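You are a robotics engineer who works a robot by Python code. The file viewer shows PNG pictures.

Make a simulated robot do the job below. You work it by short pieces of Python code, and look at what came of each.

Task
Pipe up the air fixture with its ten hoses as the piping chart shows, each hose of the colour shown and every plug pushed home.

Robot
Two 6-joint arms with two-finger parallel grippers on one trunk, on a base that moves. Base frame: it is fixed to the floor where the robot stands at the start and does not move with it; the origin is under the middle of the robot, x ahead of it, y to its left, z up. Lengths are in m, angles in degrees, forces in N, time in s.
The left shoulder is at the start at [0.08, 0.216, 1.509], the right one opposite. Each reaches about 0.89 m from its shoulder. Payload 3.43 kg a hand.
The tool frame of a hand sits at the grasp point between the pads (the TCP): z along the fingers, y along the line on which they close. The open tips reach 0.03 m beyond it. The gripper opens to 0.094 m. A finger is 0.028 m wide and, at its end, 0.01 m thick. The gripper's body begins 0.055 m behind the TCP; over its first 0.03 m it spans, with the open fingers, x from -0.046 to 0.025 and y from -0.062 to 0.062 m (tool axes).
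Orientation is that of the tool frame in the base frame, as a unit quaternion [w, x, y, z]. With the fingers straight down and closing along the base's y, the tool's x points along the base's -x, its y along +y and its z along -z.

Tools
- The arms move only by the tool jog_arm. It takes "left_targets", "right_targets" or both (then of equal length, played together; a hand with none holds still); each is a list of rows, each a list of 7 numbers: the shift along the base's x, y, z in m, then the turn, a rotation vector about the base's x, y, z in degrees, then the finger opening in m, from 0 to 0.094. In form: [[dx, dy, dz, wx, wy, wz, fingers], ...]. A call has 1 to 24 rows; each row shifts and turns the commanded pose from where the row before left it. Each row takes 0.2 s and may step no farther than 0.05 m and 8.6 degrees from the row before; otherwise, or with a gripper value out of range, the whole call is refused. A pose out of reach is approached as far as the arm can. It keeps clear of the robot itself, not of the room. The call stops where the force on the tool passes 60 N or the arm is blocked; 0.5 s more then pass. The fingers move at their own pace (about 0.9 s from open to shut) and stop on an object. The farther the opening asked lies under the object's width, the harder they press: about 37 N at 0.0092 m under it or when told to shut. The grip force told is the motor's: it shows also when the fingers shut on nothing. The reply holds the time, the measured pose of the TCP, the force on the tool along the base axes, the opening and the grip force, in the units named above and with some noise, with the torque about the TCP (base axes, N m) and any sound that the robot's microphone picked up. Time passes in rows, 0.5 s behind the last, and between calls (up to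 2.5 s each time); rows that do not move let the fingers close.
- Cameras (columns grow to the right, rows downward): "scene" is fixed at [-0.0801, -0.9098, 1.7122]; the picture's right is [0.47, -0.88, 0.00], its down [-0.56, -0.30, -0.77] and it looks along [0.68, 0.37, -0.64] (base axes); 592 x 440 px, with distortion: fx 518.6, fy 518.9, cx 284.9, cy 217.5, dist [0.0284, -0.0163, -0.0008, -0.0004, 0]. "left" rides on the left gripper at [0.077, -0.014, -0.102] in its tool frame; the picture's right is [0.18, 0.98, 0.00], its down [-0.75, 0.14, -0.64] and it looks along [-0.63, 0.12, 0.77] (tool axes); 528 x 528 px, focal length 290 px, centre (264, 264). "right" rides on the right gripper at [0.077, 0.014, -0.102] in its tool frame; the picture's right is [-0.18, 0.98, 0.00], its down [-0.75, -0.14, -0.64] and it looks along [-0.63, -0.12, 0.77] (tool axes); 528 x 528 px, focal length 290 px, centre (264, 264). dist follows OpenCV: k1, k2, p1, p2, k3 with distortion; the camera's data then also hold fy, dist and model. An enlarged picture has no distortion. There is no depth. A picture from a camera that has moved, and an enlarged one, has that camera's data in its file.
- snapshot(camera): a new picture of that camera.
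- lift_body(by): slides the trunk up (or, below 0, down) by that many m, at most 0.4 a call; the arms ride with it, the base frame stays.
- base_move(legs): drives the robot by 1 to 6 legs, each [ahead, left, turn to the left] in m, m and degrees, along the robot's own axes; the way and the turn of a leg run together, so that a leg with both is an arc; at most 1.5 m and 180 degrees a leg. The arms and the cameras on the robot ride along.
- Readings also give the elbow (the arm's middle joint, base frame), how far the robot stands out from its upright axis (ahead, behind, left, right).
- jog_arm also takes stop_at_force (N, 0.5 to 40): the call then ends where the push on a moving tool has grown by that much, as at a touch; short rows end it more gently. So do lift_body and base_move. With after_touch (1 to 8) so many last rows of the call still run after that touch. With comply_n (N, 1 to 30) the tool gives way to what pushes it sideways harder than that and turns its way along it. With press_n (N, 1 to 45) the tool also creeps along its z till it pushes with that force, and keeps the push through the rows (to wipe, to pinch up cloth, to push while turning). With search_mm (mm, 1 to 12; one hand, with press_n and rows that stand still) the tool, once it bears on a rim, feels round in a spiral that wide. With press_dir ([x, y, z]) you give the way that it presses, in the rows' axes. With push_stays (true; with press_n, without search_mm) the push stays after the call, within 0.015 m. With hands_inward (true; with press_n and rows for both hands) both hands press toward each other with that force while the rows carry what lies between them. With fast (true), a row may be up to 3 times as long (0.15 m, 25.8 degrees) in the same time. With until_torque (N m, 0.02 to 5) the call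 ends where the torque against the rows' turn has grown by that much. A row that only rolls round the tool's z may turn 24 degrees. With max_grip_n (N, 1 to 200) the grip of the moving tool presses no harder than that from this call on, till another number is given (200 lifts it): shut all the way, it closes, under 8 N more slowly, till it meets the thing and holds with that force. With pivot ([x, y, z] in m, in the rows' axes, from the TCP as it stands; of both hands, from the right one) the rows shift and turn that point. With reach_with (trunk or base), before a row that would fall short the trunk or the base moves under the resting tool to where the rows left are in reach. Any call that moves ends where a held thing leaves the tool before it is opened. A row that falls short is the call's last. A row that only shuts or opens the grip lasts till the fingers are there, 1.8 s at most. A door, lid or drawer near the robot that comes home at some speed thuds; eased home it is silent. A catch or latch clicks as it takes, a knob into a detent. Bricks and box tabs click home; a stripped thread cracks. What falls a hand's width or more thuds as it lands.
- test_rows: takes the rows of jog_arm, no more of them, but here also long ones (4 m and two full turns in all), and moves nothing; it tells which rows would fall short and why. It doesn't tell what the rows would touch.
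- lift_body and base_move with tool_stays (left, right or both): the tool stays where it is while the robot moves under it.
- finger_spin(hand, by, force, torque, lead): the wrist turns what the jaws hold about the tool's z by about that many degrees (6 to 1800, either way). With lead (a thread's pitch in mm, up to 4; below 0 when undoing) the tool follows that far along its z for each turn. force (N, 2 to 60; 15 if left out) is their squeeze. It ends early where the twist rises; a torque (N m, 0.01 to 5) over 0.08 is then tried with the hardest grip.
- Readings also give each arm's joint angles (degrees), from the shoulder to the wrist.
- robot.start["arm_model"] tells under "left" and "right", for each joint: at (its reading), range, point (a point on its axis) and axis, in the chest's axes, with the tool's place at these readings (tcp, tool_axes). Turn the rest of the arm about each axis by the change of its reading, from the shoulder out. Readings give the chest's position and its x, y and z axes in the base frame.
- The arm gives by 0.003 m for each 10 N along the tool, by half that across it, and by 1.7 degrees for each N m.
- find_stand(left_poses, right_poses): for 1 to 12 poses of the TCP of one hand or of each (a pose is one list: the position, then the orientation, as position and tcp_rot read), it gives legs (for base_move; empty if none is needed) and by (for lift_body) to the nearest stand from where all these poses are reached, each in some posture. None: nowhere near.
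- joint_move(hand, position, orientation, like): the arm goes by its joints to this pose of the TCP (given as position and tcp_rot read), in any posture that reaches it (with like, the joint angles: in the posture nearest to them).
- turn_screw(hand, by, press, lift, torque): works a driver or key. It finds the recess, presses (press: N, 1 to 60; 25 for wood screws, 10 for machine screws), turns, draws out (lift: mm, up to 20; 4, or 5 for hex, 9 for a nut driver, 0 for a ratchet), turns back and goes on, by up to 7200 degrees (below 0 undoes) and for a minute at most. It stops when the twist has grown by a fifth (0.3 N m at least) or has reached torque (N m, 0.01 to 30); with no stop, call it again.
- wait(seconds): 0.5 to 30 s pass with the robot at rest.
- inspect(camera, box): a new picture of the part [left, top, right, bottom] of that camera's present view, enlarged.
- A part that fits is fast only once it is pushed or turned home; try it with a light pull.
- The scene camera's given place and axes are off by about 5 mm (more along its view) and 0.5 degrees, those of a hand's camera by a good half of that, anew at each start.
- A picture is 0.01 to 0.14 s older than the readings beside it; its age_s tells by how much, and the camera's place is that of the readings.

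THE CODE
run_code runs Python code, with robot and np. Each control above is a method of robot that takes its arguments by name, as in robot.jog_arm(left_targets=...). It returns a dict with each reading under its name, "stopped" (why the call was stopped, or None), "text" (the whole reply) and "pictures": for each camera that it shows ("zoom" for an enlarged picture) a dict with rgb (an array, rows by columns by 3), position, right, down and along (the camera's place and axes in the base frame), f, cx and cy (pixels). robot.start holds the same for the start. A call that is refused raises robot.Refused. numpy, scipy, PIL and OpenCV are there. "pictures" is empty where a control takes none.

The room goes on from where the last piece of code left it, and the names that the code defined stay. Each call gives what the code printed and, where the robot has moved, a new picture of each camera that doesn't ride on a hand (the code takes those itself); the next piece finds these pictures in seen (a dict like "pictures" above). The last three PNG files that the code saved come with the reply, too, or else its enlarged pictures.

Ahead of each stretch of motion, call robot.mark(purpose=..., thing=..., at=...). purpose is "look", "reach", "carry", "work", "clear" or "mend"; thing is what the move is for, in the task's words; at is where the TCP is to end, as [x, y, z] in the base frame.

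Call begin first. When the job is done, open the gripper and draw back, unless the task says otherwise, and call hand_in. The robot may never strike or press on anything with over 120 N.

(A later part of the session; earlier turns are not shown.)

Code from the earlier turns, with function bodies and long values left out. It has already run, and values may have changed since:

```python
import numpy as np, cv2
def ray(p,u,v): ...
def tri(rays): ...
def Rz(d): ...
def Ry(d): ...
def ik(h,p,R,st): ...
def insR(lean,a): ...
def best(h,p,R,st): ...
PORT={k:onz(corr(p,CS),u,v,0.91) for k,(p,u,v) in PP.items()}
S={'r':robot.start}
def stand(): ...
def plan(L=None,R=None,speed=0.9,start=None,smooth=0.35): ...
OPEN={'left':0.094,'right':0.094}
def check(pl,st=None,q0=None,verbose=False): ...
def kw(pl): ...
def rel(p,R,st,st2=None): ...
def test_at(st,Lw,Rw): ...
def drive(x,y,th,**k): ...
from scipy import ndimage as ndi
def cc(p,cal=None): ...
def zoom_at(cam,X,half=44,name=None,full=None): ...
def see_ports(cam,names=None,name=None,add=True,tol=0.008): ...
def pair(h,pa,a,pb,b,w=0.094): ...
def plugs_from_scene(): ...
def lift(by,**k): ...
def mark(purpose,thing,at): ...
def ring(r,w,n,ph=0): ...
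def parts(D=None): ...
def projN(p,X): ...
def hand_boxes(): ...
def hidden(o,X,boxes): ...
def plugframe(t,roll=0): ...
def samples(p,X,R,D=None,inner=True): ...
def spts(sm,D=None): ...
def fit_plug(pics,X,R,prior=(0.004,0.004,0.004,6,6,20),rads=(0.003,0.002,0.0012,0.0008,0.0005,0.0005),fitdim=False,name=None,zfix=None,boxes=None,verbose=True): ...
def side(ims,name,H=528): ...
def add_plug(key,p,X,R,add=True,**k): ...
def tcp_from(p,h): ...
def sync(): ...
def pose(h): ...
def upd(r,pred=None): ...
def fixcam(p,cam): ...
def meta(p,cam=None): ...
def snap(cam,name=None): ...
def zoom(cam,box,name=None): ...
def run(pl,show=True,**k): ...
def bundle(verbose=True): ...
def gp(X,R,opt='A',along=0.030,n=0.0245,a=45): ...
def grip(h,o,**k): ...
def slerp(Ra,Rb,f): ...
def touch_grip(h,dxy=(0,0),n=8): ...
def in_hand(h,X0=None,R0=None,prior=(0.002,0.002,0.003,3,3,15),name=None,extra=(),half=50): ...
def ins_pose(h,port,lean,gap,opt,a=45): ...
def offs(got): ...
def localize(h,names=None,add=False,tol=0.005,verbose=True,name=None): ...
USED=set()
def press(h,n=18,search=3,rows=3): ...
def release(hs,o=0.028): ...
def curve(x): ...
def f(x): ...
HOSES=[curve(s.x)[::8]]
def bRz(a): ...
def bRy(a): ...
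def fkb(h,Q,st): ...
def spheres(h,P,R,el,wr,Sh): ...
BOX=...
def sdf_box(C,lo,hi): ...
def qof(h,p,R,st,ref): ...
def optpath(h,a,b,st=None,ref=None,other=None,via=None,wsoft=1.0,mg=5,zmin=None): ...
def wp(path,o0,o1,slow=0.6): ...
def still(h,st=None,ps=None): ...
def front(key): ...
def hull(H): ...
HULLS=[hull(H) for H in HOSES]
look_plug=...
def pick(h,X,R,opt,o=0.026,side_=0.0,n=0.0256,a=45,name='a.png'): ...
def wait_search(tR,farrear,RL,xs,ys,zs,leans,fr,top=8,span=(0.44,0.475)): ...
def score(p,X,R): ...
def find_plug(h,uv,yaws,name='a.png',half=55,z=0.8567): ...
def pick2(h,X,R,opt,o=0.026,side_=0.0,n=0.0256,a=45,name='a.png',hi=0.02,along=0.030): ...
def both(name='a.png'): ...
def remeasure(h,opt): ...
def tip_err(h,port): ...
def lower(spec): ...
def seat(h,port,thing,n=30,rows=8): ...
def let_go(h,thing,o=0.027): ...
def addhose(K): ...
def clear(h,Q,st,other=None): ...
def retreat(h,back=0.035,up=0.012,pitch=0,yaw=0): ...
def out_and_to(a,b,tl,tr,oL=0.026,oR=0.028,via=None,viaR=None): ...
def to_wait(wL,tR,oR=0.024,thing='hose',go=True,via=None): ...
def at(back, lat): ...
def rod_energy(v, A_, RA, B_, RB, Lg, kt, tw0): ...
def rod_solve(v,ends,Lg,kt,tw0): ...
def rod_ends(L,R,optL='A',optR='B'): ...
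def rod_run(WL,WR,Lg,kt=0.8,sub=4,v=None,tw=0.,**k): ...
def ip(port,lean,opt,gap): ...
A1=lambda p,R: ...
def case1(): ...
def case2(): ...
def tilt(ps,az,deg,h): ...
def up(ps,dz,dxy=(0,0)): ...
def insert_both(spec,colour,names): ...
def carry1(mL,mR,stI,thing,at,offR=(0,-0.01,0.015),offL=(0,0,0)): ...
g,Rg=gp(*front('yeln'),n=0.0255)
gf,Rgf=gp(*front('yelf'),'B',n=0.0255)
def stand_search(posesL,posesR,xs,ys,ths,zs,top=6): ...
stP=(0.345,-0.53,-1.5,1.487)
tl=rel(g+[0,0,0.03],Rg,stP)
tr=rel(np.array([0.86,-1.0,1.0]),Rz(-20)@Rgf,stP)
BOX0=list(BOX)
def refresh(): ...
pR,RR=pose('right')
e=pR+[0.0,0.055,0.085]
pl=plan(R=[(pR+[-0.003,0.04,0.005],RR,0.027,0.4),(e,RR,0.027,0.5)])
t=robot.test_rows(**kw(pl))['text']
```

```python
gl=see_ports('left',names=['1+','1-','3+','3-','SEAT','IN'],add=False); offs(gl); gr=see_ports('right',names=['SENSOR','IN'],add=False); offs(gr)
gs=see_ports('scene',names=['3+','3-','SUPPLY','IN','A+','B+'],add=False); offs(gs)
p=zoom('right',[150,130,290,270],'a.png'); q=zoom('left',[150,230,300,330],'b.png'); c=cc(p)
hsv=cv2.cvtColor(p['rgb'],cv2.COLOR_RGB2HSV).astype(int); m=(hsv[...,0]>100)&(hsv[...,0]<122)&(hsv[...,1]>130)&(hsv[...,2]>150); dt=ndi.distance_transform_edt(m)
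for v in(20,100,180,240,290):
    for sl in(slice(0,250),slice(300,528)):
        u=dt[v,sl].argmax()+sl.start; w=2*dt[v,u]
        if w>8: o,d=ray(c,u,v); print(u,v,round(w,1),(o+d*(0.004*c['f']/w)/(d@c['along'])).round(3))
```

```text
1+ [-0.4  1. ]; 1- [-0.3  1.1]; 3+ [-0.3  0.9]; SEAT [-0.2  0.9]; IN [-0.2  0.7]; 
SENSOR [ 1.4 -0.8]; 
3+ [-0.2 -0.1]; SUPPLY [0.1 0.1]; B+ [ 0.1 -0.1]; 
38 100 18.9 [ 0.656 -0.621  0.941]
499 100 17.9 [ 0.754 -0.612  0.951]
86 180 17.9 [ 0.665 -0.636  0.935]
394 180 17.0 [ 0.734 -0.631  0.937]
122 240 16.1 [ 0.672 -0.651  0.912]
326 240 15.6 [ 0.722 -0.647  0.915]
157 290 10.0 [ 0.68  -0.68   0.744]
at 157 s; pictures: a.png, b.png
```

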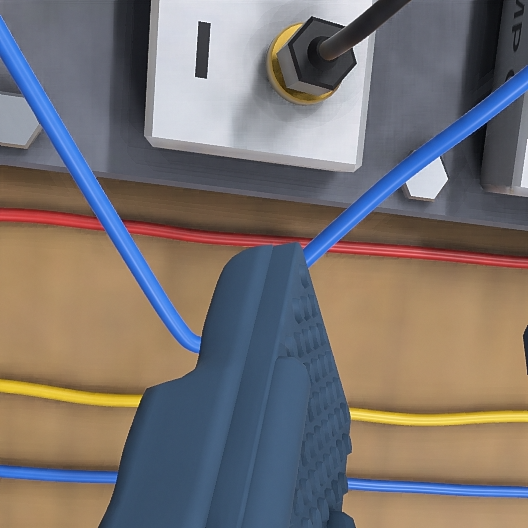

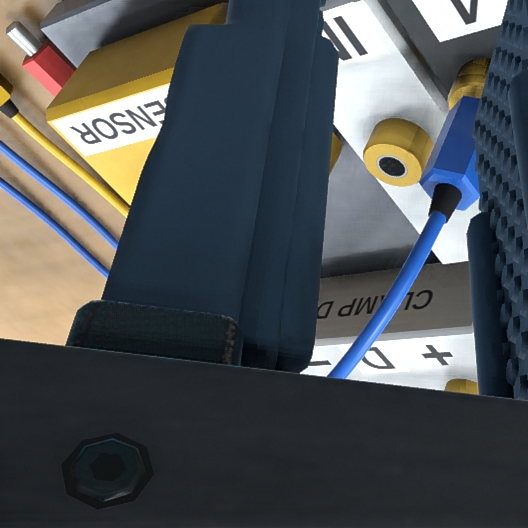

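```python
kv1=p; kb1=snap('right')
ap=np.array([0.688,-0.673,0.91]); zt=np.array([0.15,0.5,-0.85]); zt/=np.linalg.norm(zt); yt=np.array([0.18,0.85,0.5]); yt-=zt*(yt@zt); yt/=np.linalg.norm(yt); Rk=np.stack([np.cross(yt,zt),yt,zt],1)
e=ap+0.012*yt-0.085*zt; print(e,Rk.round(2),ik('right',e,Rk,stand())[0][:2],ik('right',ap-0.018*zt,Rk,stand())[0][:2])
pR,RR=pose('right')
pl=plan(R=[(pR*0.4+e*0.6+[0,-0.02,0.03],slerp(RR,Rk,0.7),0.04),(e,Rk,0.044,0.7)]); check(pl); t=robot.test_rows(**kw(pl))['text']; print(t)
if 'every row' in t:
    mark('mend','bend in the blue hose',ap-0.018*zt); r=run(pl); a,b=both(); kv2=zoom_at('right',ap,half=70,name='b.png')
```

```text
[ 0.67732478 -0.70559031  0.98869505] [[-0.97  0.18  0.15]
 [ 0.23  0.83  0.5 ]
 [-0.04  0.52 -0.85]] (array([ 19.61126449,   3.20072174,   0.        ,  96.57183979,
        32.02216918, -99.57311127,  -0.99802861]), np.float64(15.426888729365999)) (array([ 15.82949953,   3.76791718,   0.        ,  84.51578   ,
        31.57096673, -87.8185502 ,  -3.83864634]), np.float64(27.181449797830666))
right 9 rows; margins [6, 7, 7, 7, 7, 7, 8, 10, 13, 15] max jump 9 end q [  20.    3.    0.   97.   32. -100.   -1.]
every row is in reach
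t 160.0 stopped None stand [ 0.209 -0.471  0.504  1.506]
   left [0.5097, -0.3823, 1.0185] F [0.2, 0.2, -0.4] T [0.01, 0.02, 0.01] w 0.0243 g 0.0
   right [0.6772, -0.7054, 0.9887] F [0.0, -0.2, -0.2] T [-0.01, 0.02, 0.03] w 0.0439 g 0.1
  > right joints allow a turn about the tool's z of: [170.0, -170.0]
  > stops so far: 1, the hardest at 66 N
   est right [ 0.6774 -0.7052  0.9888] err [0.1 0.4 0.1] [-0.12 -0.01  0.23]
at 160 s; pictures: scene, a.png, b.png
```

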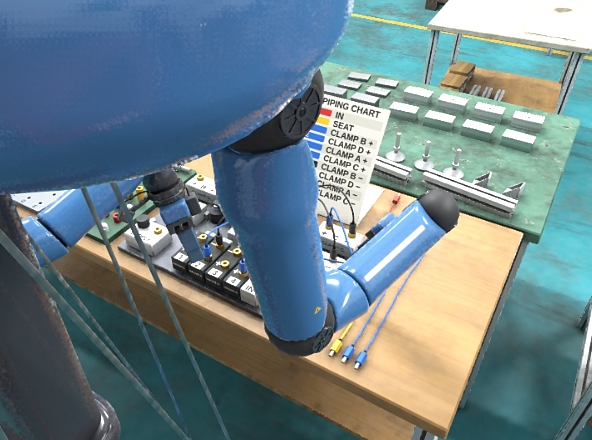

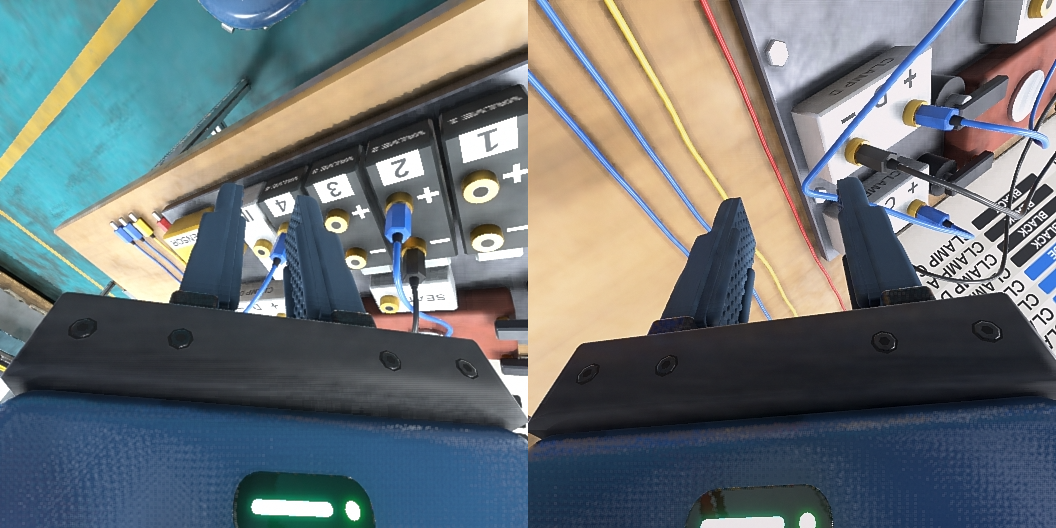

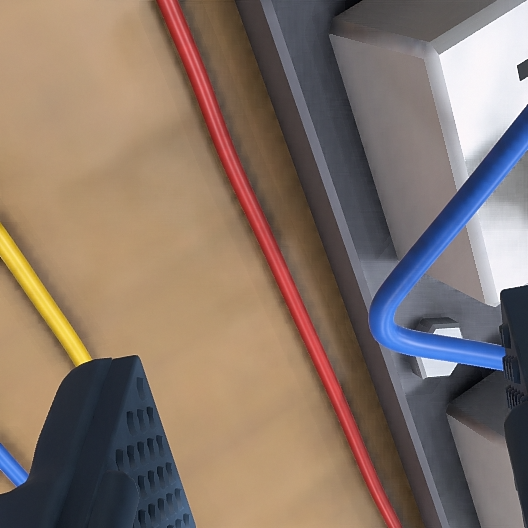

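```python
print(tri([ray(cc(kv1),200,346),ray(cc(kv2),380,322)]))
def trace(pa,pts_a,pb,pts_b):
    pts_b=np.array(pts_b,float); B=np.vstack([np.linspace(pts_b[i],pts_b[i+1],25) for i in range(len(pts_b)-1)]); out=[]
    for uv in pts_a:
        res_=[tri([ray(cc(pa),*uv),ray(cc(pb),*q)]) for q in B]; i=int(np.argmin([r_[1][0] for r_ in res_])); out.append(res_[i][0]); print(uv,res_[i][0].round(4),round(res_[i][1][0],4))
    return np.array(out)
L1=trace(kv1,[(38,100),(86,180),(122,240),(160,305)],b,[(437,0),(385,60),(330,125),(300,163),(279,188)])
L2=trace(kv1,[(326,240),(394,180),(499,100)],b,[(285,194),(310,198),(363,212),(420,228)])
```

```text
(array([ 0.68961647, -0.67096644,  0.94173274]), [np.float64(0.0006864165386202265), np.float64(0.0006864165386200661)])
(38, 100) [ 0.6576 -0.6215  0.9624] 0.0001
(86, 180) [ 0.6662 -0.636   0.957 ] 0.0001
(122, 240) [ 0.673  -0.6477  0.9538] 0.0001
(160, 305) [ 0.6809 -0.6615  0.9497] 0.0001
(326, 240) [ 0.7208 -0.6467  0.9244] 0.0
(394, 180) [ 0.7362 -0.6312  0.9278] 0.0
(499, 100) [ 0.7763 -0.6066  0.8758] 0.0
at 160 s; pictures: none, as the robot has not moved
```

```python
ap=np.array([0.690,-0.6715,0.942]); zt=np.array([0.04,0.33,-0.94]); zt/=np.linalg.norm(zt); yt=np.array([0.12,0.96,0.26]); yt-=zt*(yt@zt); yt/=np.linalg.norm(yt); Rk=np.stack([np.cross(yt,zt),yt,zt],1)
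c0=ap+0.009*yt-0.012*zt; c1=c0+0.02*yt
pl=plan(R=[(c0-0.03*zt,Rk,0.038,0.6),(c0,Rk,0.038,0.3)],smooth=0.1); check(pl)
mark('mend','bend in the blue hose',c1); r=run(pl); p=zoom_at('right',ap,half=70); b=snap('right'); side([b['rgb'],p['rgb']],'a.png')
```

```text
right 5 rows; margins [15, 15, 14, 14, 16, 19] max jump 4 end q [  8.   6.   0.  91.  20. -96.   2.]
t 161.3 stopped None stand [ 0.209 -0.471  0.504  1.506]
   left [0.51, -0.3822, 1.0185] F [-0.6, 0.7, -0.1] T [0.01, 0.01, 0.03] w 0.0243 g 0.1
   right [0.6901, -0.6665, 0.9574] F [-0.1, -0.4, 0.2] T [0.02, -0.01, -0.02] w 0.0385 g 0.0
  > right joints allow a turn about the tool's z of: [170.0, -170.0]
  > stops so far: 1, the hardest at 66 N
   est right [ 0.6905 -0.6666  0.9563] err [-0.1  0.5  0. ] [ 0.02  0.02 -0.05]
at 161 s; pictures: scene, a.png
```

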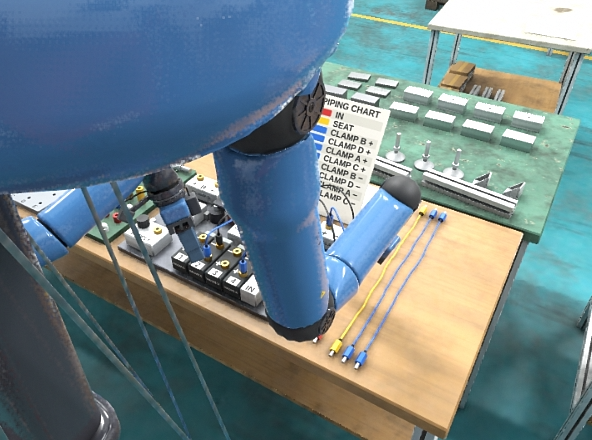

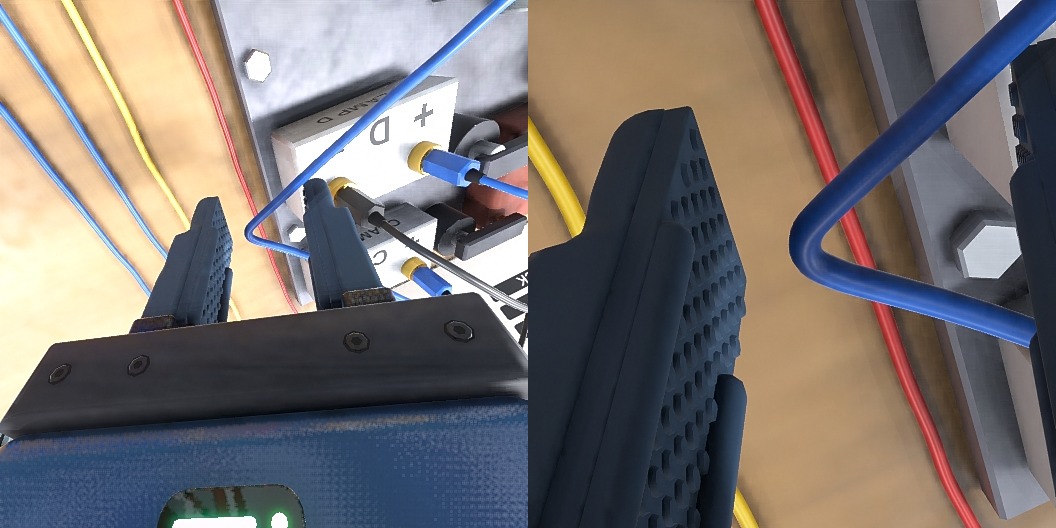

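```python
Q,e=tri([ray(cc(kv1),200,346),ray(cc(kv2),380,322),ray(cc(p),277,250)]); P_,R_=pose('right'); print(Q.round(4),e,(R_.T@(Q-P_)).round(4))
for q in L1: print((R_.T@(q-P_)).round(4))
L2=trace(kv1,[(326,240),(394,180)],p,[(290,268),(380,291),(503,330)])
for q in L2: print((R_.T@(q-P_)).round(4))
```

```text
[ 0.6897 -0.6704  0.9416] [np.float64(0.0011900449639212028), np.float64(0.0003606679288435475), np.float64(0.0010617751174316656)] [ 0.0003 -0.0086  0.0126]
[0.0382 0.0403 0.0079]
[0.0279 0.026  0.0085]
[0.0197 0.0148 0.008 ]
[0.0101 0.0015 0.0075]
(326, 240) [ 0.7188 -0.6459  0.9378] 0.0
(394, 180) [ 0.7401 -0.6343  0.9154] 0.0034
[-0.0256  0.0165  0.0254]
[-0.0453  0.0224  0.0513]
at 161 s; pictures: none, as the robot has not moved
```

```python
c1=c0+0.02*yt+0.003*zt
pl=plan(R=[(c0+0.004*yt+0.003*zt,Rk,0.031,0.12),(c1,Rk,0.0035,0.09)],smooth=0.0); pl['right'][0].append([0,0,0,0,0,0,0.0035]); r=run(pl)
b=snap('right'); v_=b['rgb']
if not r['stopped'] and np.linalg.norm(r['right_contact_force'])<8:
    release(['right'],0.024); P_,R_=pose('right')
    r=run(plan(R=[(P_-0.05*zt,Rk,0.024,0.6)])); b=snap('right')
side([v_,b['rgb']],'a.png')
```

```text
t 163.1 stopped stopped in row 6 (right hand): the held thing left the tool; the commanded pose is now the measured one stand [ 0.209 -0.471  0.504  1.506]
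   left [0.5098, -0.3823, 1.0185] F [0.4, 0.7, -0.6] T [-0.02, -0.04, -0.03] w 0.0243 g 0.1
   right [0.6941, -0.647, 0.9595] F [-0.3, -0.2, -0.5] T [-0.01, -0.02, 0.02] w 0.0043 g 1.8
  > right joints allow a turn about the tool's z of: [160.0, -170.0]
  > stops so far: 1, the hardest at 66 N
  > stopped in row 6 (right hand): the held thing left the tool; the commanded pose is now the measured one
   est right [ 0.6937 -0.6469  0.96  ] err [ 0.7  0.5 -0.2] [-0.09  0.1  -0.03]
at 163 s; pictures: scene, a.png
```

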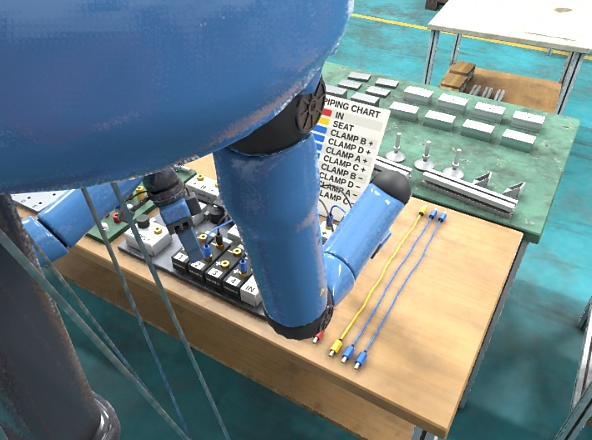

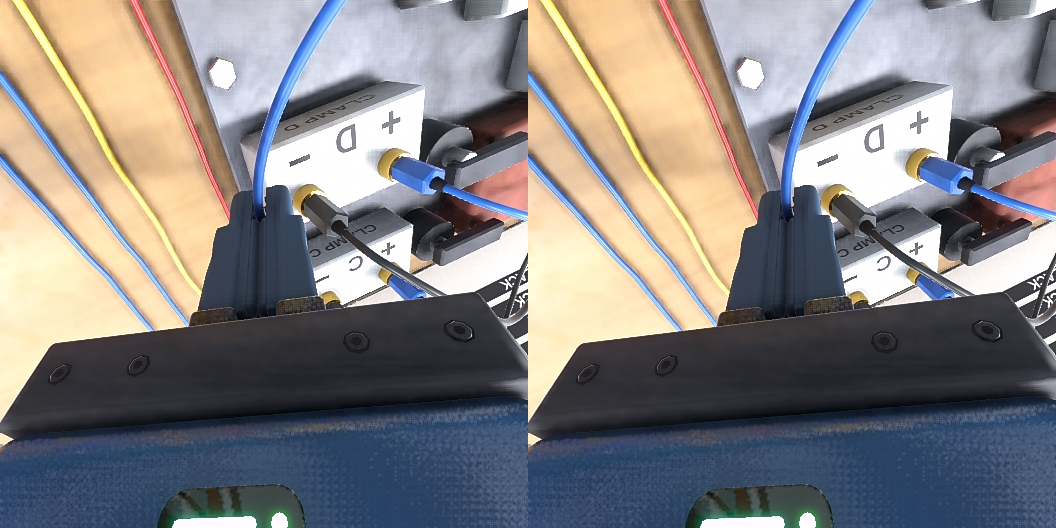

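```python
mark('clear','blue hose',pose('right')[0]+[0,-0.02,0.10])
release(['right'],0.024); P_,R_=pose('right')
pl=plan(R=[(P_-0.04*zt,Rk,0.024,0.5),(P_+[0.01,-0.025,0.10],Ry(-14)@Rk,0.024,0.7)]); check(pl); r=run(pl); a,b=both()
```

```text
right 4 rows; margins [19, 15, 13, 13, 14] max jump 6 end q [   9.    3.    0.  111.   22. -101.    3.]
t 165.1 stopped None stand [ 0.21  -0.471  0.504  1.506]
   left [0.5101, -0.3823, 1.0185] F [-0.2, 0.5, 0.2] T [0.03, 0.03, 0.0] w 0.0243 g 0.0
   right [0.7027, -0.6715, 1.0602] F [0.4, 0.2, 0.4] T [0.02, -0.02, -0.01] w 0.0244 g 0.0
  > right joints allow a turn about the tool's z of: [170.0, -170.0]
  > stops so far: 1, the hardest at 66 N
   est right [ 0.7031 -0.6718  1.0604] err [-0.7  0.1  0.7] [ 0.05 -0.12 -0.06]
at 166 s; pictures: scene, a.png
```

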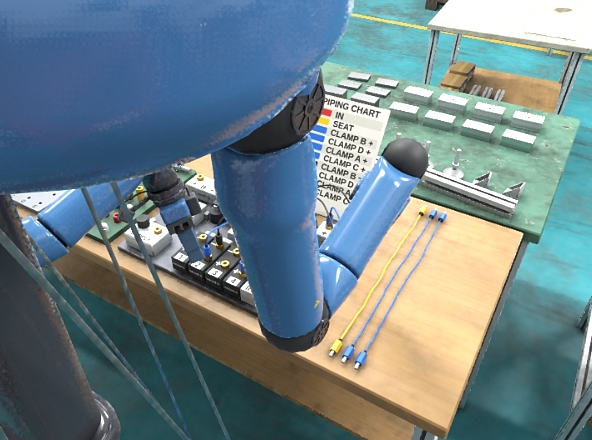

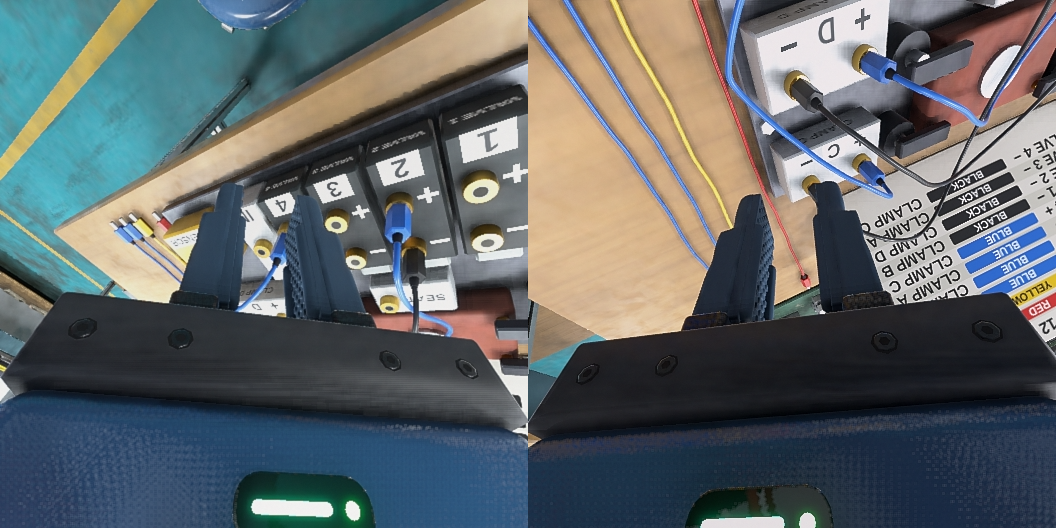

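```python
addhose([[.582,-.45,.948],[.588,-.475,.98],[.61,-.55,.985],[.65,-.63,.965],[.695,-.66,.95],[.75,-.625,.96],[.80,-.565,.98],[.815,-.549,.948]]); del HOSES[0],HULLS[0]
tl=rel(g+[0,0,0.03],Rg,stP); tr=rel(np.array([0.86,-1.0,1.0]),Rz(-20)@Rgf,stP)
def go_to(tl,tr,oL,oR,via=None,viaR=None):
    pr_,spr,_=optpath('right',pose('right'),tr,via=viaR); pl_,spl,_=optpath('left',pose('left'),tl,other=spr,via=via)
    pl=plan(L=wp(pl_,OPEN['left'],oL),R=wp(pr_,OPEN['right'],oR)); check(pl); t=robot.test_rows(**{k:v[:24] for k,v in kw(pl).items()})['text']; print(t); S['ok']='every row' in t
    print(np.round([np.r_[a[0],b[0]] for a,b in zip(pl['left'][1],pl['right'][1])][::2],3)); return pl
pl=go_to(tl,tr,0.022,0.026)
if S['ok']:
    mark('reach','yellow hose',g); r=run(pl,show=False)
    if not r['stopped']:
        zs=zoom('scene',[150,150,390,330],'c.png')
        drive(*stP[:3]); lift(stP[3]-stand()[3])
        X,R=look_plug('left',*front('yeln')); print(pose('left')[0],g); w1=snap('left','b.png')
```

```text
right clear: hard 0.100 soft 0.051 trunk 0.087 other 1.000 mid [[0.71, -0.71, 1.05], [0.72, -0.76, 1.04], [0.73, -0.8, 1.04], [0.73, -0.84, 1.03], [0.74, -0.88, 1.02]]
left clear: hard 0.043 soft 0.021 trunk 0.026 other 0.076 mid [[0.5, -0.42, 1.0], [0.49, -0.46, 0.98], [0.48, -0.51, 0.96], [0.46, -0.55, 0.95], [0.44, -0.59, 0.94]]
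left 9 rows; margins [12, 11, 9, 7, 6, 5, 5, 6, 8, 10] max jump 12 end q [ -54.   22.    0.   56.   35. -105.   53.]
right 9 rows; margins [14, 18, 23, 27, 32, 38, 41, 44, 46, 48] max jump 6 end q [ 31.   1.   0.  99.   8. -56. -11.]
arm gap [0.35, 0.35, 0.33, 0.31, 0.28, 0.26, 0.24, 0.22, 0.21, 0.2]
every row is in reach
[[ 0.51  -0.382  1.018  0.703 -0.672  1.06 ]
 [ 0.495 -0.439  0.99   0.714 -0.731  1.049]
 [ 0.478 -0.498  0.966  0.724 -0.789  1.038]
 [ 0.456 -0.556  0.946  0.732 -0.848  1.029]
 [ 0.432 -0.609  0.934  0.739 -0.902  1.021]]
t 170.8 stopped None stand [ 0.348 -0.53  -1.45   1.504]
   left [0.5556, -0.6956, 0.9308] F [-0.3, 0.0, -0.5] T [-0.04, 0.01, -0.03] w 0.0225 g 0.2
   right [0.861, -0.9985, 1.0169] F [0.0, -0.1, 0.1] T [0.01, -0.02, 0.0] w 0.0252 g 0.1
  > stops so far: 1, the hardest at 66 N
t 171.7 stopped None stand [ 0.346 -0.528 -1.45   1.49 ]
   left [0.5546, -0.6942, 0.9132] F [0.1, 0.5, 0.1] T [-0.01, 0.03, 0.0] w 0.0225 g 0.1
   right [0.8606, -0.9985, 1.0008] F [0.1, -0.3, 0.7] T [0.0, 0.03, -0.01] w 0.0252 g 0.1
  > stops so far: 1, the hardest at 66 N
fit [ 0.5214 -0.6936  0.8567] axis [-0.999  0.05   0.002] shift(plug axes) [ 0.5 -0.   0.4] [-0.   0.3  0. ] sd [0.03 0.05 0.09] [0.5 0.1 0.6] inl [(195, 0.9)] 
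[ 0.55360499 -0.69496179  0.91267232] [ 0.55169742 -0.69470818  0.8822    ]
at 172 s; pictures: scene, c.png, a.png, b.png
```

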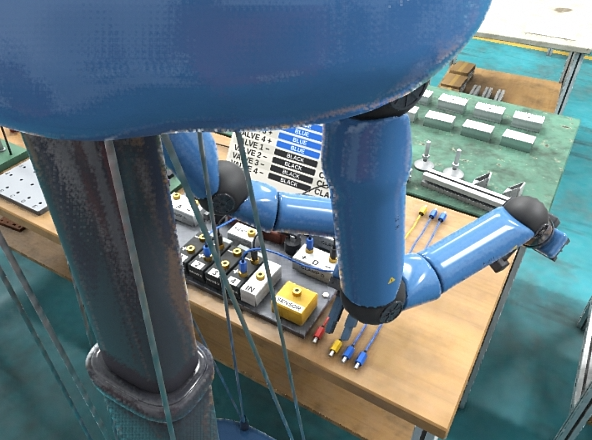

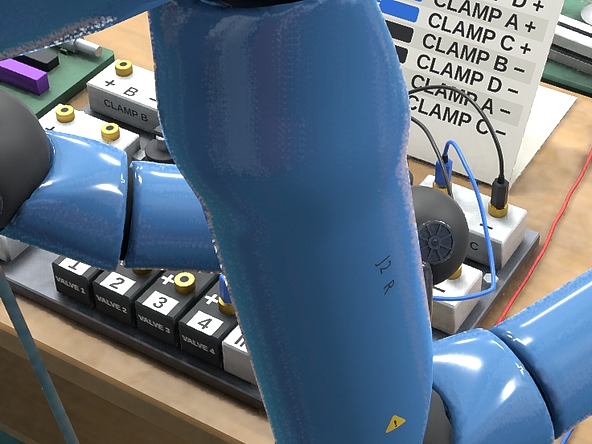

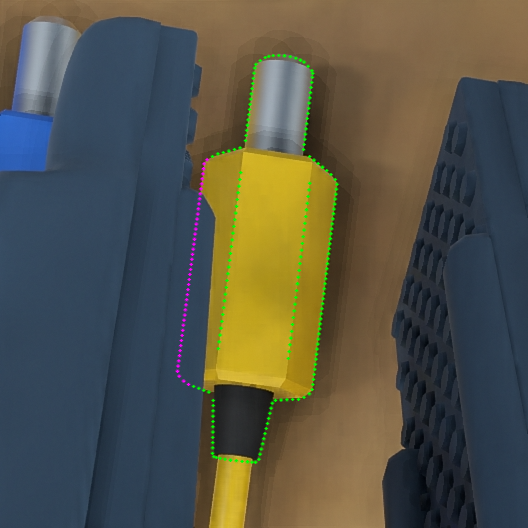

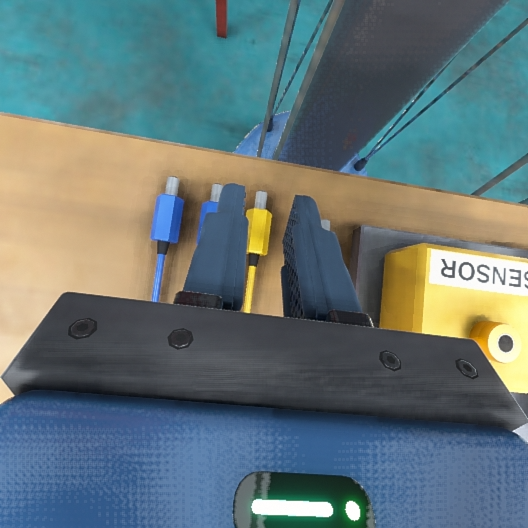

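```python
res_=pick2('left',X,R,'A',o=0.022,side_=0.0019)
if res_:
    pL,RL=pose('left'); Xf,Rf_=front('yelf'); tR=(gf+[-0.01,-0.003,0.04],Rz(-6)@Rgf)
    out=wait_search((gf,Rz(-12)@Rgf),Xf-0.0355*Rf_[:,2],RL,np.arange(0.60,0.74,0.02),np.arange(-0.66,-0.55,0.02),np.arange(1.02,1.13,0.02),(100,120,140),(0.7,0.8,0.9),span=(0.40,0.445),top=12)
```

```text
t 172.8 stopped None stand [ 0.346 -0.53  -1.45   1.487]
   left [0.553, -0.6935, 0.8828] F [-0.4, 0.3, 0.7] T [-0.01, 0.03, -0.01] w 0.0225 g 0.0
   right [0.8617, -0.9994, 1.0003] F [-0.5, 0.1, 0.2] T [0.0, 0.0, 0.02] w 0.0252 g 0.0
  > left joints allow a turn about the tool's z of: [220.0, -120.0]
  > stops so far: 1, the hardest at 66 N
   est left [ 0.5522 -0.6929  0.8825] err [0.8 0.2 0.2] [ 0.03 -0.01  0.05]
fit [ 0.5213 -0.6932  0.8562] axis [-0.999  0.05   0.001] shift(plug axes) [-0.3 -0.5  0.1] [ 0.   0.  -0.3] sd [0.05 0.4  0.12] [0.8 0.2 0.5] inl [(212, 0.92)] 
t 173.5 stopped None stand [ 0.346 -0.53  -1.45   1.487]
   left [0.5528, -0.6928, 0.8829] F [0.2, -1.0, 0.7] T [0.02, 0.03, -0.05] w 0.0147 g 36.3
   right [0.8616, -0.9993, 1.0004] F [1.0, 0.3, 0.3] T [0.02, 0.01, 0.03] w 0.0252 g 0.1
  > left joints allow a turn about the tool's z of: [220.0, -120.0]
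  > stops so far: 1, the hardest at 66 N
fit [ 0.5216 -0.6911  0.856 ] axis [-0.998  0.061 -0.002] shift(plug axes) [-0.2 -0.2 -0.2] [ 0.2 -0.6 -0.3] sd [0.06 0.39 0.13] [1.  0.2 0.8] inl [(132, 0.92)] 
in tool left [0.003  0.0002 0.0407] axis [0.706 0.012 0.708] u [ 0.   -1.    0.01]
0.057 [ 0.64 -0.56  1.06] 120 0.9 soft 0.044 oth 0.099 trunk 0.107 span 0.442 [-41. -23.   0. 135.  11. -77. -10.]
0.054 [ 0.64 -0.56  1.04] 120 0.9 soft 0.024 oth 0.105 trunk 0.106 span 0.433 [-41. -24.   0. 132.  11. -73. -11.]
0.054 [ 0.66 -0.56  1.04] 120 0.9 soft 0.025 oth 0.105 trunk 0.104 span 0.416 [-38. -21.   0. 130.  13. -75. -14.]
0.052 [ 0.64 -0.58  1.06] 120 0.9 soft 0.047 oth 0.080 trunk 0.102 span 0.436 [-45. -20.   0. 133.   9. -77.  -7.]
0.052 [ 0.64 -0.58  1.04] 120 0.9 soft 0.028 oth 0.086 trunk 0.102 span 0.427 [-45. -21.   0. 130.   9. -73.  -7.]
0.052 [ 0.68 -0.56  1.06] 140 0.9 soft 0.036 oth 0.087 trunk 0.102 span 0.406 [-45. -18.   0. 132.  -4. -78.  10.]
0.051 [ 0.66 -0.56  1.06] 120 0.9 soft 0.045 oth 0.099 trunk 0.101 span 0.425 [-38. -20.   0. 133.  13. -78. -13.]
0.05 [ 0.64 -0.56  1.04] 120 0.8 soft 0.022 oth 0.094 trunk 0.100 span 0.431 [-42. -19.   0. 131.  10. -85.  -3.]
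0.05 [ 0.66 -0.58  1.04] 120 0.9 soft 0.028 oth 0.086 trunk 0.100 span 0.410 [-41. -19.   0. 128.  11. -74. -11.]
0.048 [ 0.68 -0.56  1.08] 140 0.9 soft 0.053 oth 0.083 trunk 0.098 span 0.417 [-45. -17.   0. 135.  -4. -82.  10.]
0.047 [ 0.64 -0.6   1.04] 120 0.9 soft 0.032 oth 0.068 trunk 0.097 span 0.422 [-48. -19.   0. 128.   7. -73.  -4.]
0.047 [ 0.66 -0.56  1.04] 140 0.8 soft 0.022 oth 0.084 trunk 0.097 span 0.411 [-47. -16.   0. 130.  -3. -86.  16.]
at 174 s; pictures: scene, a.png
```

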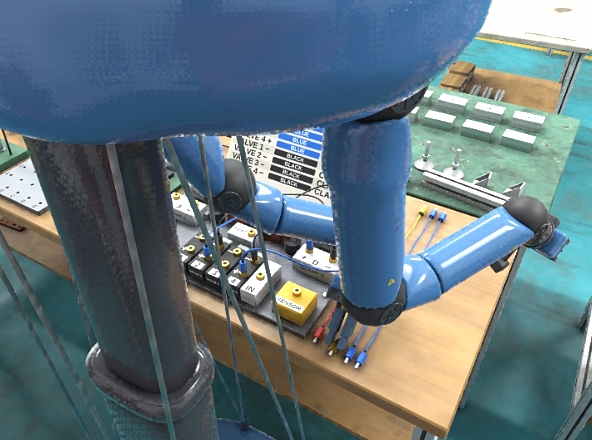

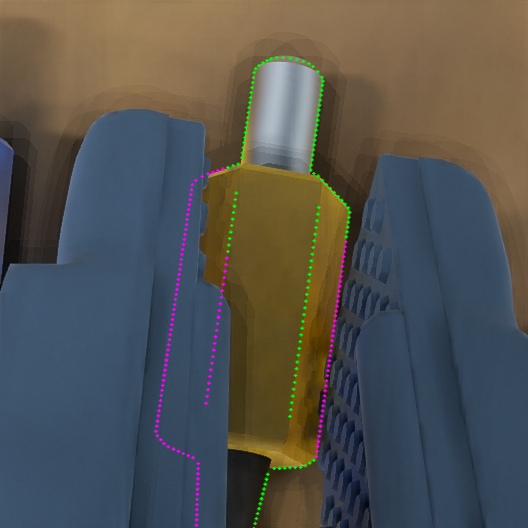

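```python
pl=to_wait((np.array([0.645,-0.605,1.055]),slerp(RL,insR(120,45),0.85)),tR,oR=0.022,thing='yellow hose',via=[(0.17,pL+[0.008,-0.003,0.03],0.005),(0.58,[0.595,-0.69,1.0],0.012)])
print(np.round([p for p,R,o in pl['left'][1]][::2],3))
```

```text
left clear: hard 0.019 soft 0.006 trunk 0.018 other 1.000 mid [[0.56, -0.7, 0.91], [0.56, -0.7, 0.95], [0.59, -0.69, 0.99], [0.61, -0.67, 1.02], [0.63, -0.64, 1.04]]
right clear: hard 0.053 soft 0.058 trunk 0.097 other 0.045 mid [[0.89, -0.97, 0.99], [0.92, -0.95, 0.98], [0.95, -0.91, 0.97], [0.98, -0.86, 0.95], [1.0, -0.79, 0.94]]
left 12 rows; margins [16, 15, 15, 15, 15, 16, 16, 16, 18, 21, 24, 21, 18] max jump 13 end q [-48. -14.   0. 129.   7. -83.  -0.]
right 12 rows; margins [48, 50, 52, 54, 57, 59, 60, 57, 54, 50, 46, 42, 38] max jump 6 end q [ -8.  18.   0.  62. -18. -38.  25.]
arm gap [0.22, 0.2, 0.18, 0.17, 0.15, 0.14, 0.14, 0.14, 0.15, 0.15, 0.15, 0.14, 0.14]
left hand would fall short: row 4, 5 (row 4: the arm would meet the robot's body; short by 0.018 m and 7.0 degrees; another posture of the arm reaches the last pose; with reach_with the robot looks for a place from which the rows are in reach)
[[ 0.552 -0.693  0.883]
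 [ 0.559 -0.696  0.91 ]
 [ 0.563 -0.699  0.947]
 [ 0.584 -0.693  0.987]
 [ 0.614 -0.668  1.018]
 [ 0.632 -0.634  1.039]
 [ 0.645 -0.605  1.055]]
at 174 s; pictures: scene
```

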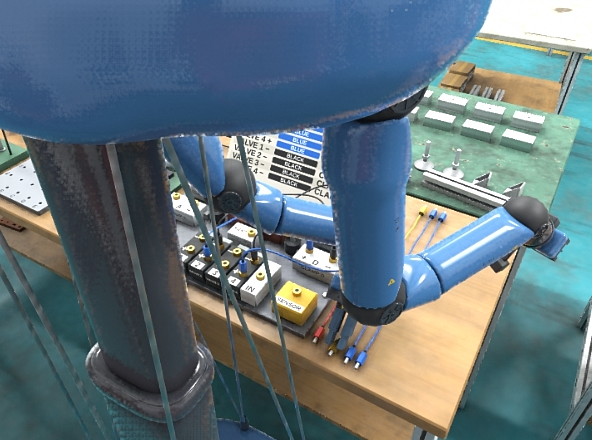

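```python
_clear2=clear
def clear(h,Q,st,other=None):
    P,R,hard,soft,trunk,oth,sp=_clear2(h,Q,st,other)
    return P,R,hard,soft,np.c_[trunk,0.02+(Q[:,0]+56)*0.008+np.maximum(0,-Q[:,1]-15)*0.01],oth,sp
pl=to_wait((np.array([0.645,-0.605,1.055]),slerp(RL,insR(120,45),0.85)),tR,oR=0.022,thing='yellow hose',via=[(0.17,pL+[0.01,-0.003,0.03],0.005),(0.58,[0.605,-0.69,0.995],0.012)])
print(np.round([p for p,R,o in pl['left'][1]][::2],3))
```

```text
left clear: hard 0.020 soft 0.006 trunk 0.018 other 1.000 mid [[0.56, -0.7, 0.91], [0.57, -0.71, 0.95], [0.6, -0.7, 0.99], [0.62, -0.67, 1.01], [0.64, -0.64, 1.03]]
right clear: hard 0.053 soft 0.058 trunk 0.097 other 0.045 mid [[0.9, -0.97, 0.99], [0.94, -0.93, 0.98], [0.97, -0.9, 0.97], [1.0, -0.85, 0.95], [1.01, -0.78, 0.94]]
left 12 rows; margins [16, 14, 13, 13, 13, 14, 14, 15, 17, 20, 24, 21, 18] max jump 13 end q [-48. -14.   0. 129.   7. -83.  -0.]
right 12 rows; margins [48, 51, 54, 58, 61, 58, 54, 51, 49, 46, 43, 40, 38] max jump 5 end q [ -8.  18.   0.  62. -18. -38.  25.]
arm gap [0.22, 0.19, 0.17, 0.15, 0.14, 0.14, 0.14, 0.14, 0.15, 0.15, 0.14, 0.14, 0.14]
every row is in reach
t 176.5 stopped None stand [ 0.346 -0.53  -1.45   1.487]
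   left [0.6454, -0.6043, 1.055] F [-0.2, 0.2, -0.6] T [-0.05, 0.04, -0.02] w 0.0147 g 37.3
   right [1.0167, -0.7223, 0.9226] F [0.4, -0.2, -0.2] T [0.0, 0.0, 0.0] w 0.0231 g 0.0
  > left joints allow a turn about the tool's z of: [170.0, -170.0]
  > right joints allow a turn about the tool's z of: [140.0, -190.0]
  > stops so far: 1, the hardest at 66 N
   est left [ 0.6448 -0.6047  1.0547] err [-0.2  0.3 -0.3] [ 0.18 -0.04  0.1 ]
   est right [ 1.0179 -0.7223  0.9222] err [-0.5 -0.4 -0. ] [ 0.01  0.21 -0.15]
[[ 0.552 -0.693  0.883]
 [ 0.561 -0.699  0.917]
 [ 0.574 -0.704  0.958]
 [ 0.603 -0.689  0.993]
 [ 0.626 -0.659  1.018]
 [ 0.638 -0.629  1.038]
 [ 0.645 -0.605  1.055]]
at 177 s; pictures: scene, a.png
```

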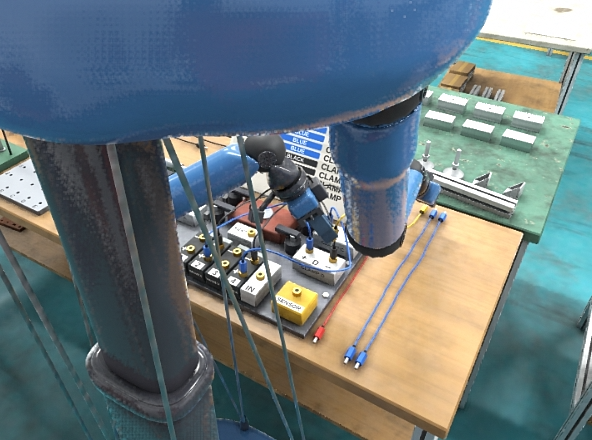

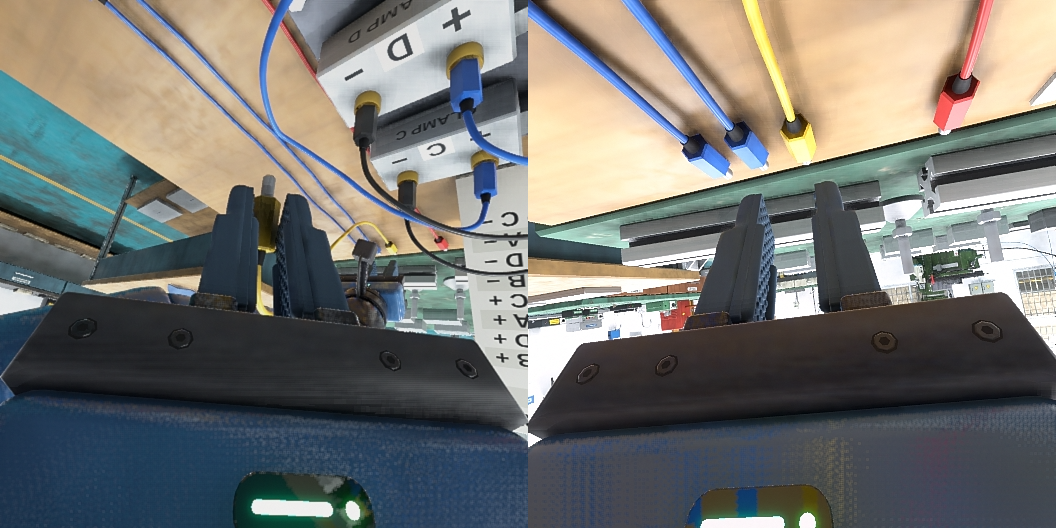

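```python
X,R=find_plug('right',(271,138),(-4,-10)); v_=S['vis']; X2,R2=find_plug('right',(219,143),(-3,)); side(v_+S['vis'],'a.png')
gaps=[abs((X-w*R[:,2]-X2)@R2[:,0])-0.016 for w in(0,0.0136,0.02,0.0256)]; print(np.round(gaps,4))
```

```text
[(35.3, -5.3), (35.2, -5.2)]
fit [ 1.0672 -0.7218  0.8567] axis [ 0.996 -0.091  0.018] shift(plug axes) [-0.  0.  0.] [-0.4  0.1  0. ] sd [0.06 0.05 0.2 ] [0.3 0.2 0.7] inl [(151, 0.92)] 
[(34.0, -2.4)]
fit [ 1.0593 -0.7489  0.8567] axis [ 0.999 -0.043  0.006] shift(plug axes) [-0.   0.   0.1] [-0.1 -0.  -0.2] sd [0.09 0.05 0.19] [0.3 0.2 0.7] inl [(161, 0.85)] 
[0.0114 0.0121 0.0124 0.0126]
at 177 s; pictures: a.png
```

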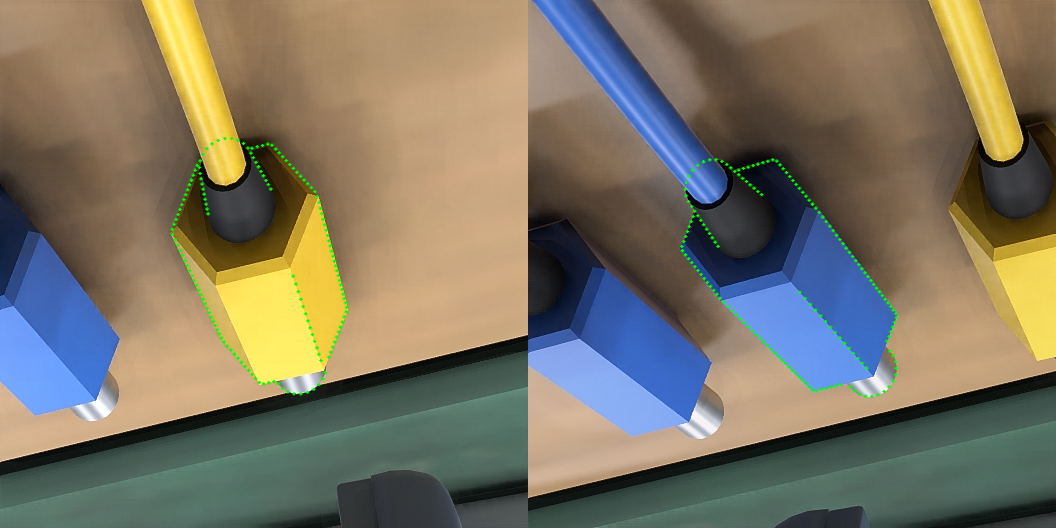

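```python
g,Rg=gp(X,R,'B'); print(g,best('right',g,Rg,stand()))
if best('right',g,Rg,stand())>3: res_=pick2('right',X,R,'B',o=0.022,side_=0.0019)
```

```text
[ 1.03737188 -0.71910795  0.8812136 ] 17.653607580123175
t 178.1 stopped None stand [ 0.346 -0.529 -1.45   1.487]
   left [0.6451, -0.6043, 1.0549] F [0.0, -0.2, -0.4] T [0.01, 0.01, 0.01] w 0.0147 g 36.9
   right [1.0365, -0.7182, 0.8824] F [0.1, 0.4, -1.1] T [0.01, -0.01, 0.02] w 0.0231 g 0.0
  > right joints allow a turn about the tool's z of: [150.0, -190.0]
  > stops so far: 1, the hardest at 66 N
   est right [ 1.0374 -0.7175  0.8821] err [-0.1 -0.2 -0.2] [-0.09 -0.11  0.05]
fit [ 1.0657 -0.7213  0.8575] axis [ 0.996 -0.094  0.004] shift(plug axes) [ 0.4  0.8 -1.6] [ 0.8 -0.2  0.8] sd [0.07 0.16 0.65] [0.4 0.2 0.6] inl [(137, 0.93)] 
t 178.9 stopped None stand [ 0.346 -0.53  -1.45   1.487]
   left [0.6453, -0.6043, 1.0548] F [-0.6, -1.0, 0.1] T [-0.01, 0.01, 0.02] w 0.0147 g 37.3
   right [1.0369, -0.7183, 0.8826] F [0.9, 1.2, 0.3] T [0.0, 0.0, 0.0] w 0.0146 g 37.1
  > right joints allow a turn about the tool's z of: [150.0, -190.0]
  > stops so far: 1, the hardest at 66 N
fit [ 1.0656 -0.7202  0.8575] axis [ 0.996 -0.085  0.006] shift(plug axes) [-0.   0.1 -0.2] [ 0.7  0.4 -0.1] sd [0.13 0.21 0.81] [0.5 0.3 0.8] inl [(89, 0.87)] 
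in tool right [-0.0025 -0.      0.0373] axis [-0.71   0.005  0.705] u [0.01 1.   0.01]
at 179 s; pictures: scene, a.png
```

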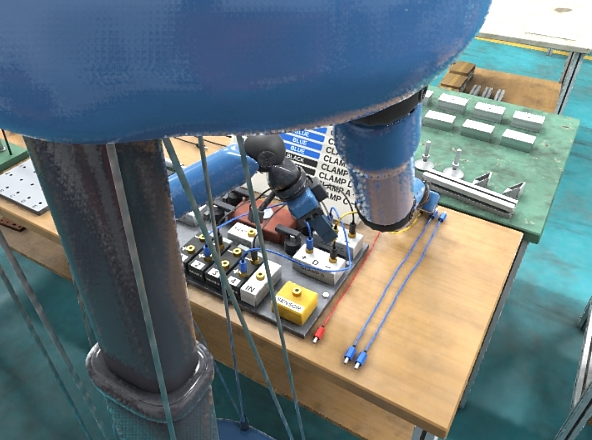

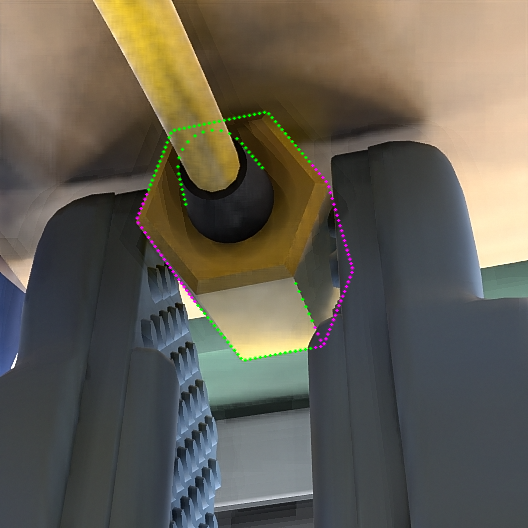

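```python
stI=(0.21,-0.46,0,1.505); st1=stand()[:3]+(1.505,); dz=1.505-stand()[3]
hL=ins_pose('left','SEAT',97,0.02,'A'); hR=ins_pose('right','SENSOR',-125,0.022,'B')
pL,RL=pose('left'); pR,RR=pose('right'); a0=rel(pL+[0,0,dz],RL,st1,stI); b0=rel(pR+[0,0,dz],RR,st1,stI)
aL=tilt(up(hL,0.125),-33,8,'left'); aR=tilt(up(hR,0.05,(-0.005,-0.02)),-33,8,'right')
mL=(np.array([0.66,-0.41,1.115]),slerp(a0[1],aL[1],0.8)); mR=(np.array([0.64,-0.69,1.05]),slerp(b0[1],aR[1],0.75))
for Lg in (0.095,0.103):
    X,tw,_=rod_run([a0,mL,aL,hL,up(hL,-0.032)],[b0,mR,aR,hR,up(hR,-0.034)],Lg,sub=6); print(round(np.degrees(tw)),X[3:-2:4].round(3).tolist())
print([round(best('left',*x,stI)) for x in(mL,aL,hL)],[round(best('right',*x,stI)) for x in(mR,aR,hR)],[ik('right',*x,stI)[0][0].round() for x in(mR,aR,hR)])
print(rel(*mL,stI,st1)[0],rel(*mR,stI,st1)[0])
t=test_at(stI,[mL,aL,hL,up(hL,-0.035),up(hL,0.1)],[mR,aR,hR,up(hR,-0.035),up(hR,0.0,(-0.02,-0.03))]); print(t)
```

```text
-29 [[0.668, -0.384, 0.995], [0.586, -0.374, 0.987], [0.517, -0.415, 0.968], [0.507, -0.494, 0.983], [0.557, -0.56, 0.987]]
-27 [[0.726, -0.413, 1.005], [0.77, -0.476, 1.034], [0.761, -0.558, 1.033], [0.69, -0.6, 1.025], [0.613, -0.591, 0.996]]
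[8, 6, 27] [12, 23, 34] [array([  20.,   -5.,    0.,  117.,   31., -103.,   86.]), array([ 19., -20.,   0., 120.,  45., -92., 114.]), array([ 12., -24.,   0., 113.,  43., -74., 106.])]
[ 0.79752094 -0.49090078  1.115     ] [ 0.77044348 -0.77030516  1.05      ]
right hand would fall short: row 5 (row 5: the arm would meet the robot's body; short by 0.007 m and 0.0 degrees; the last pose is in reach with the trunk moved by -0.15 m; with reach_with the robot looks for a place from which the rows are in reach)
at 179 s; pictures: scene
```

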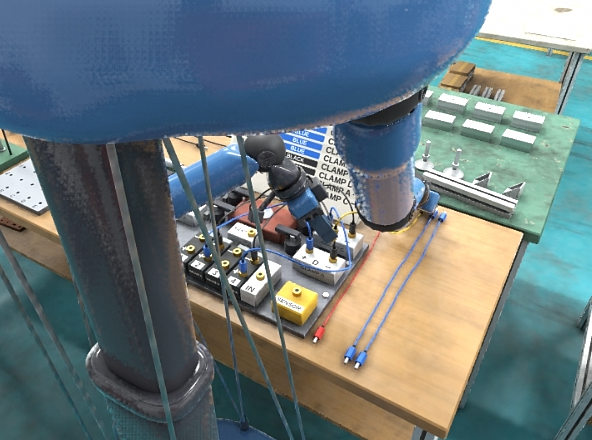

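```python
stI=(0.21,-0.485,0,1.505)
a0=rel(pL+[0,0,dz],RL,st1,stI); b0=rel(pR+[0,0,dz],RR,st1,stI)
aL=tilt(up(hL,0.12),-20,12,'left'); aR=tilt(up(hR,0.05,(-0.005,-0.02)),-33,22,'right')
mL=(np.array([0.66,-0.41,1.11]),slerp(a0[1],aL[1],0.8)); mR=(np.array([0.64,-0.69,1.05]),slerp(b0[1],aR[1],0.7))
for Lg in (0.095,0.103):
    X,tw,_=rod_run([a0,mL,aL,hL,up(hL,-0.032)],[b0,mR,aR,hR,up(hR,-0.034)],Lg,sub=6); print(round(np.degrees(tw)),X[3:-2:4].round(3).tolist())
print([round(best('left',*x,stI)) for x in(mL,aL,hL)],[round(best('right',*x,stI)) for x in(mR,aR,hR)])
t=test_at(stI,[mL,aL,hL,up(hL,-0.035),up(hL,0.1)],[mR,aR,hR,up(hR,-0.035),up(hR,0.0,(-0.02,-0.03))]); print(t)
if 'every row' in t: carry1(mL,mR,stI,'yellow hose',hR[0],offR=(0,-0.025,0.025))
```

```text
-19 [[0.735, -0.419, 0.995], [0.785, -0.483, 0.986], [0.775, -0.561, 0.965], [0.705, -0.603, 0.978], [0.623, -0.593, 0.985]]
-27 [[0.726, -0.413, 1.005], [0.77, -0.476, 1.034], [0.761, -0.558, 1.033], [0.69, -0.6, 1.025], [0.613, -0.591, 0.996]]
[4, 2, 24] [6, 17, 33]
every row is in reach
t 179.9 stopped None stand [ 0.347 -0.529 -1.45   1.504]
   left [0.6458, -0.6044, 1.0729] F [0.6, 0.1, 0.6] T [-0.03, -0.02, 0.0] w 0.0147 g 37.4
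   right [1.0377, -0.719, 0.9] F [0.5, 0.5, 0.6] T [0.01, -0.04, 0.01] w 0.0146 g 37.1
  > stops so far: 1, the hardest at 66 N
left 14 rows; margins [18, 17, 17, 18, 18, 19, 20, 18, 16, 14, 12, 10, 8, 6, 4] max jump 6 end q [  -2.    6.    0.  113.   42. -111.  -52.]
right 14 rows; margins [18, 32, 42, 50, 52, 44, 37, 31, 26, 21, 17, 14, 11, 8, 6] max jump 14 end q [  14.   -2.    0.  115.   29. -109.   91.]
arm gap [0.15, 0.15, 0.16, 0.17, 0.19, 0.21, 0.23, 0.25, 0.26, 0.27, 0.27, 0.27, 0.27, 0.28, 0.29]
every row is in reach
t 185.3 stopped None stand [ 0.207 -0.483  0.097  1.505]
   left [0.6573, -0.4086, 1.1105] F [-0.8, 0.1, 0.4] T [0.0, 0.02, 0.04] w 0.0146 g 37.0
   right [0.6392, -0.6868, 1.049] F [-0.5, 0.9, 0.0] T [-0.04, 0.02, 0.01] w 0.0146 g 37.3
  > stops so far: 1, the hardest at 66 N
at 186 s; pictures: scene, a.png, b.png
```

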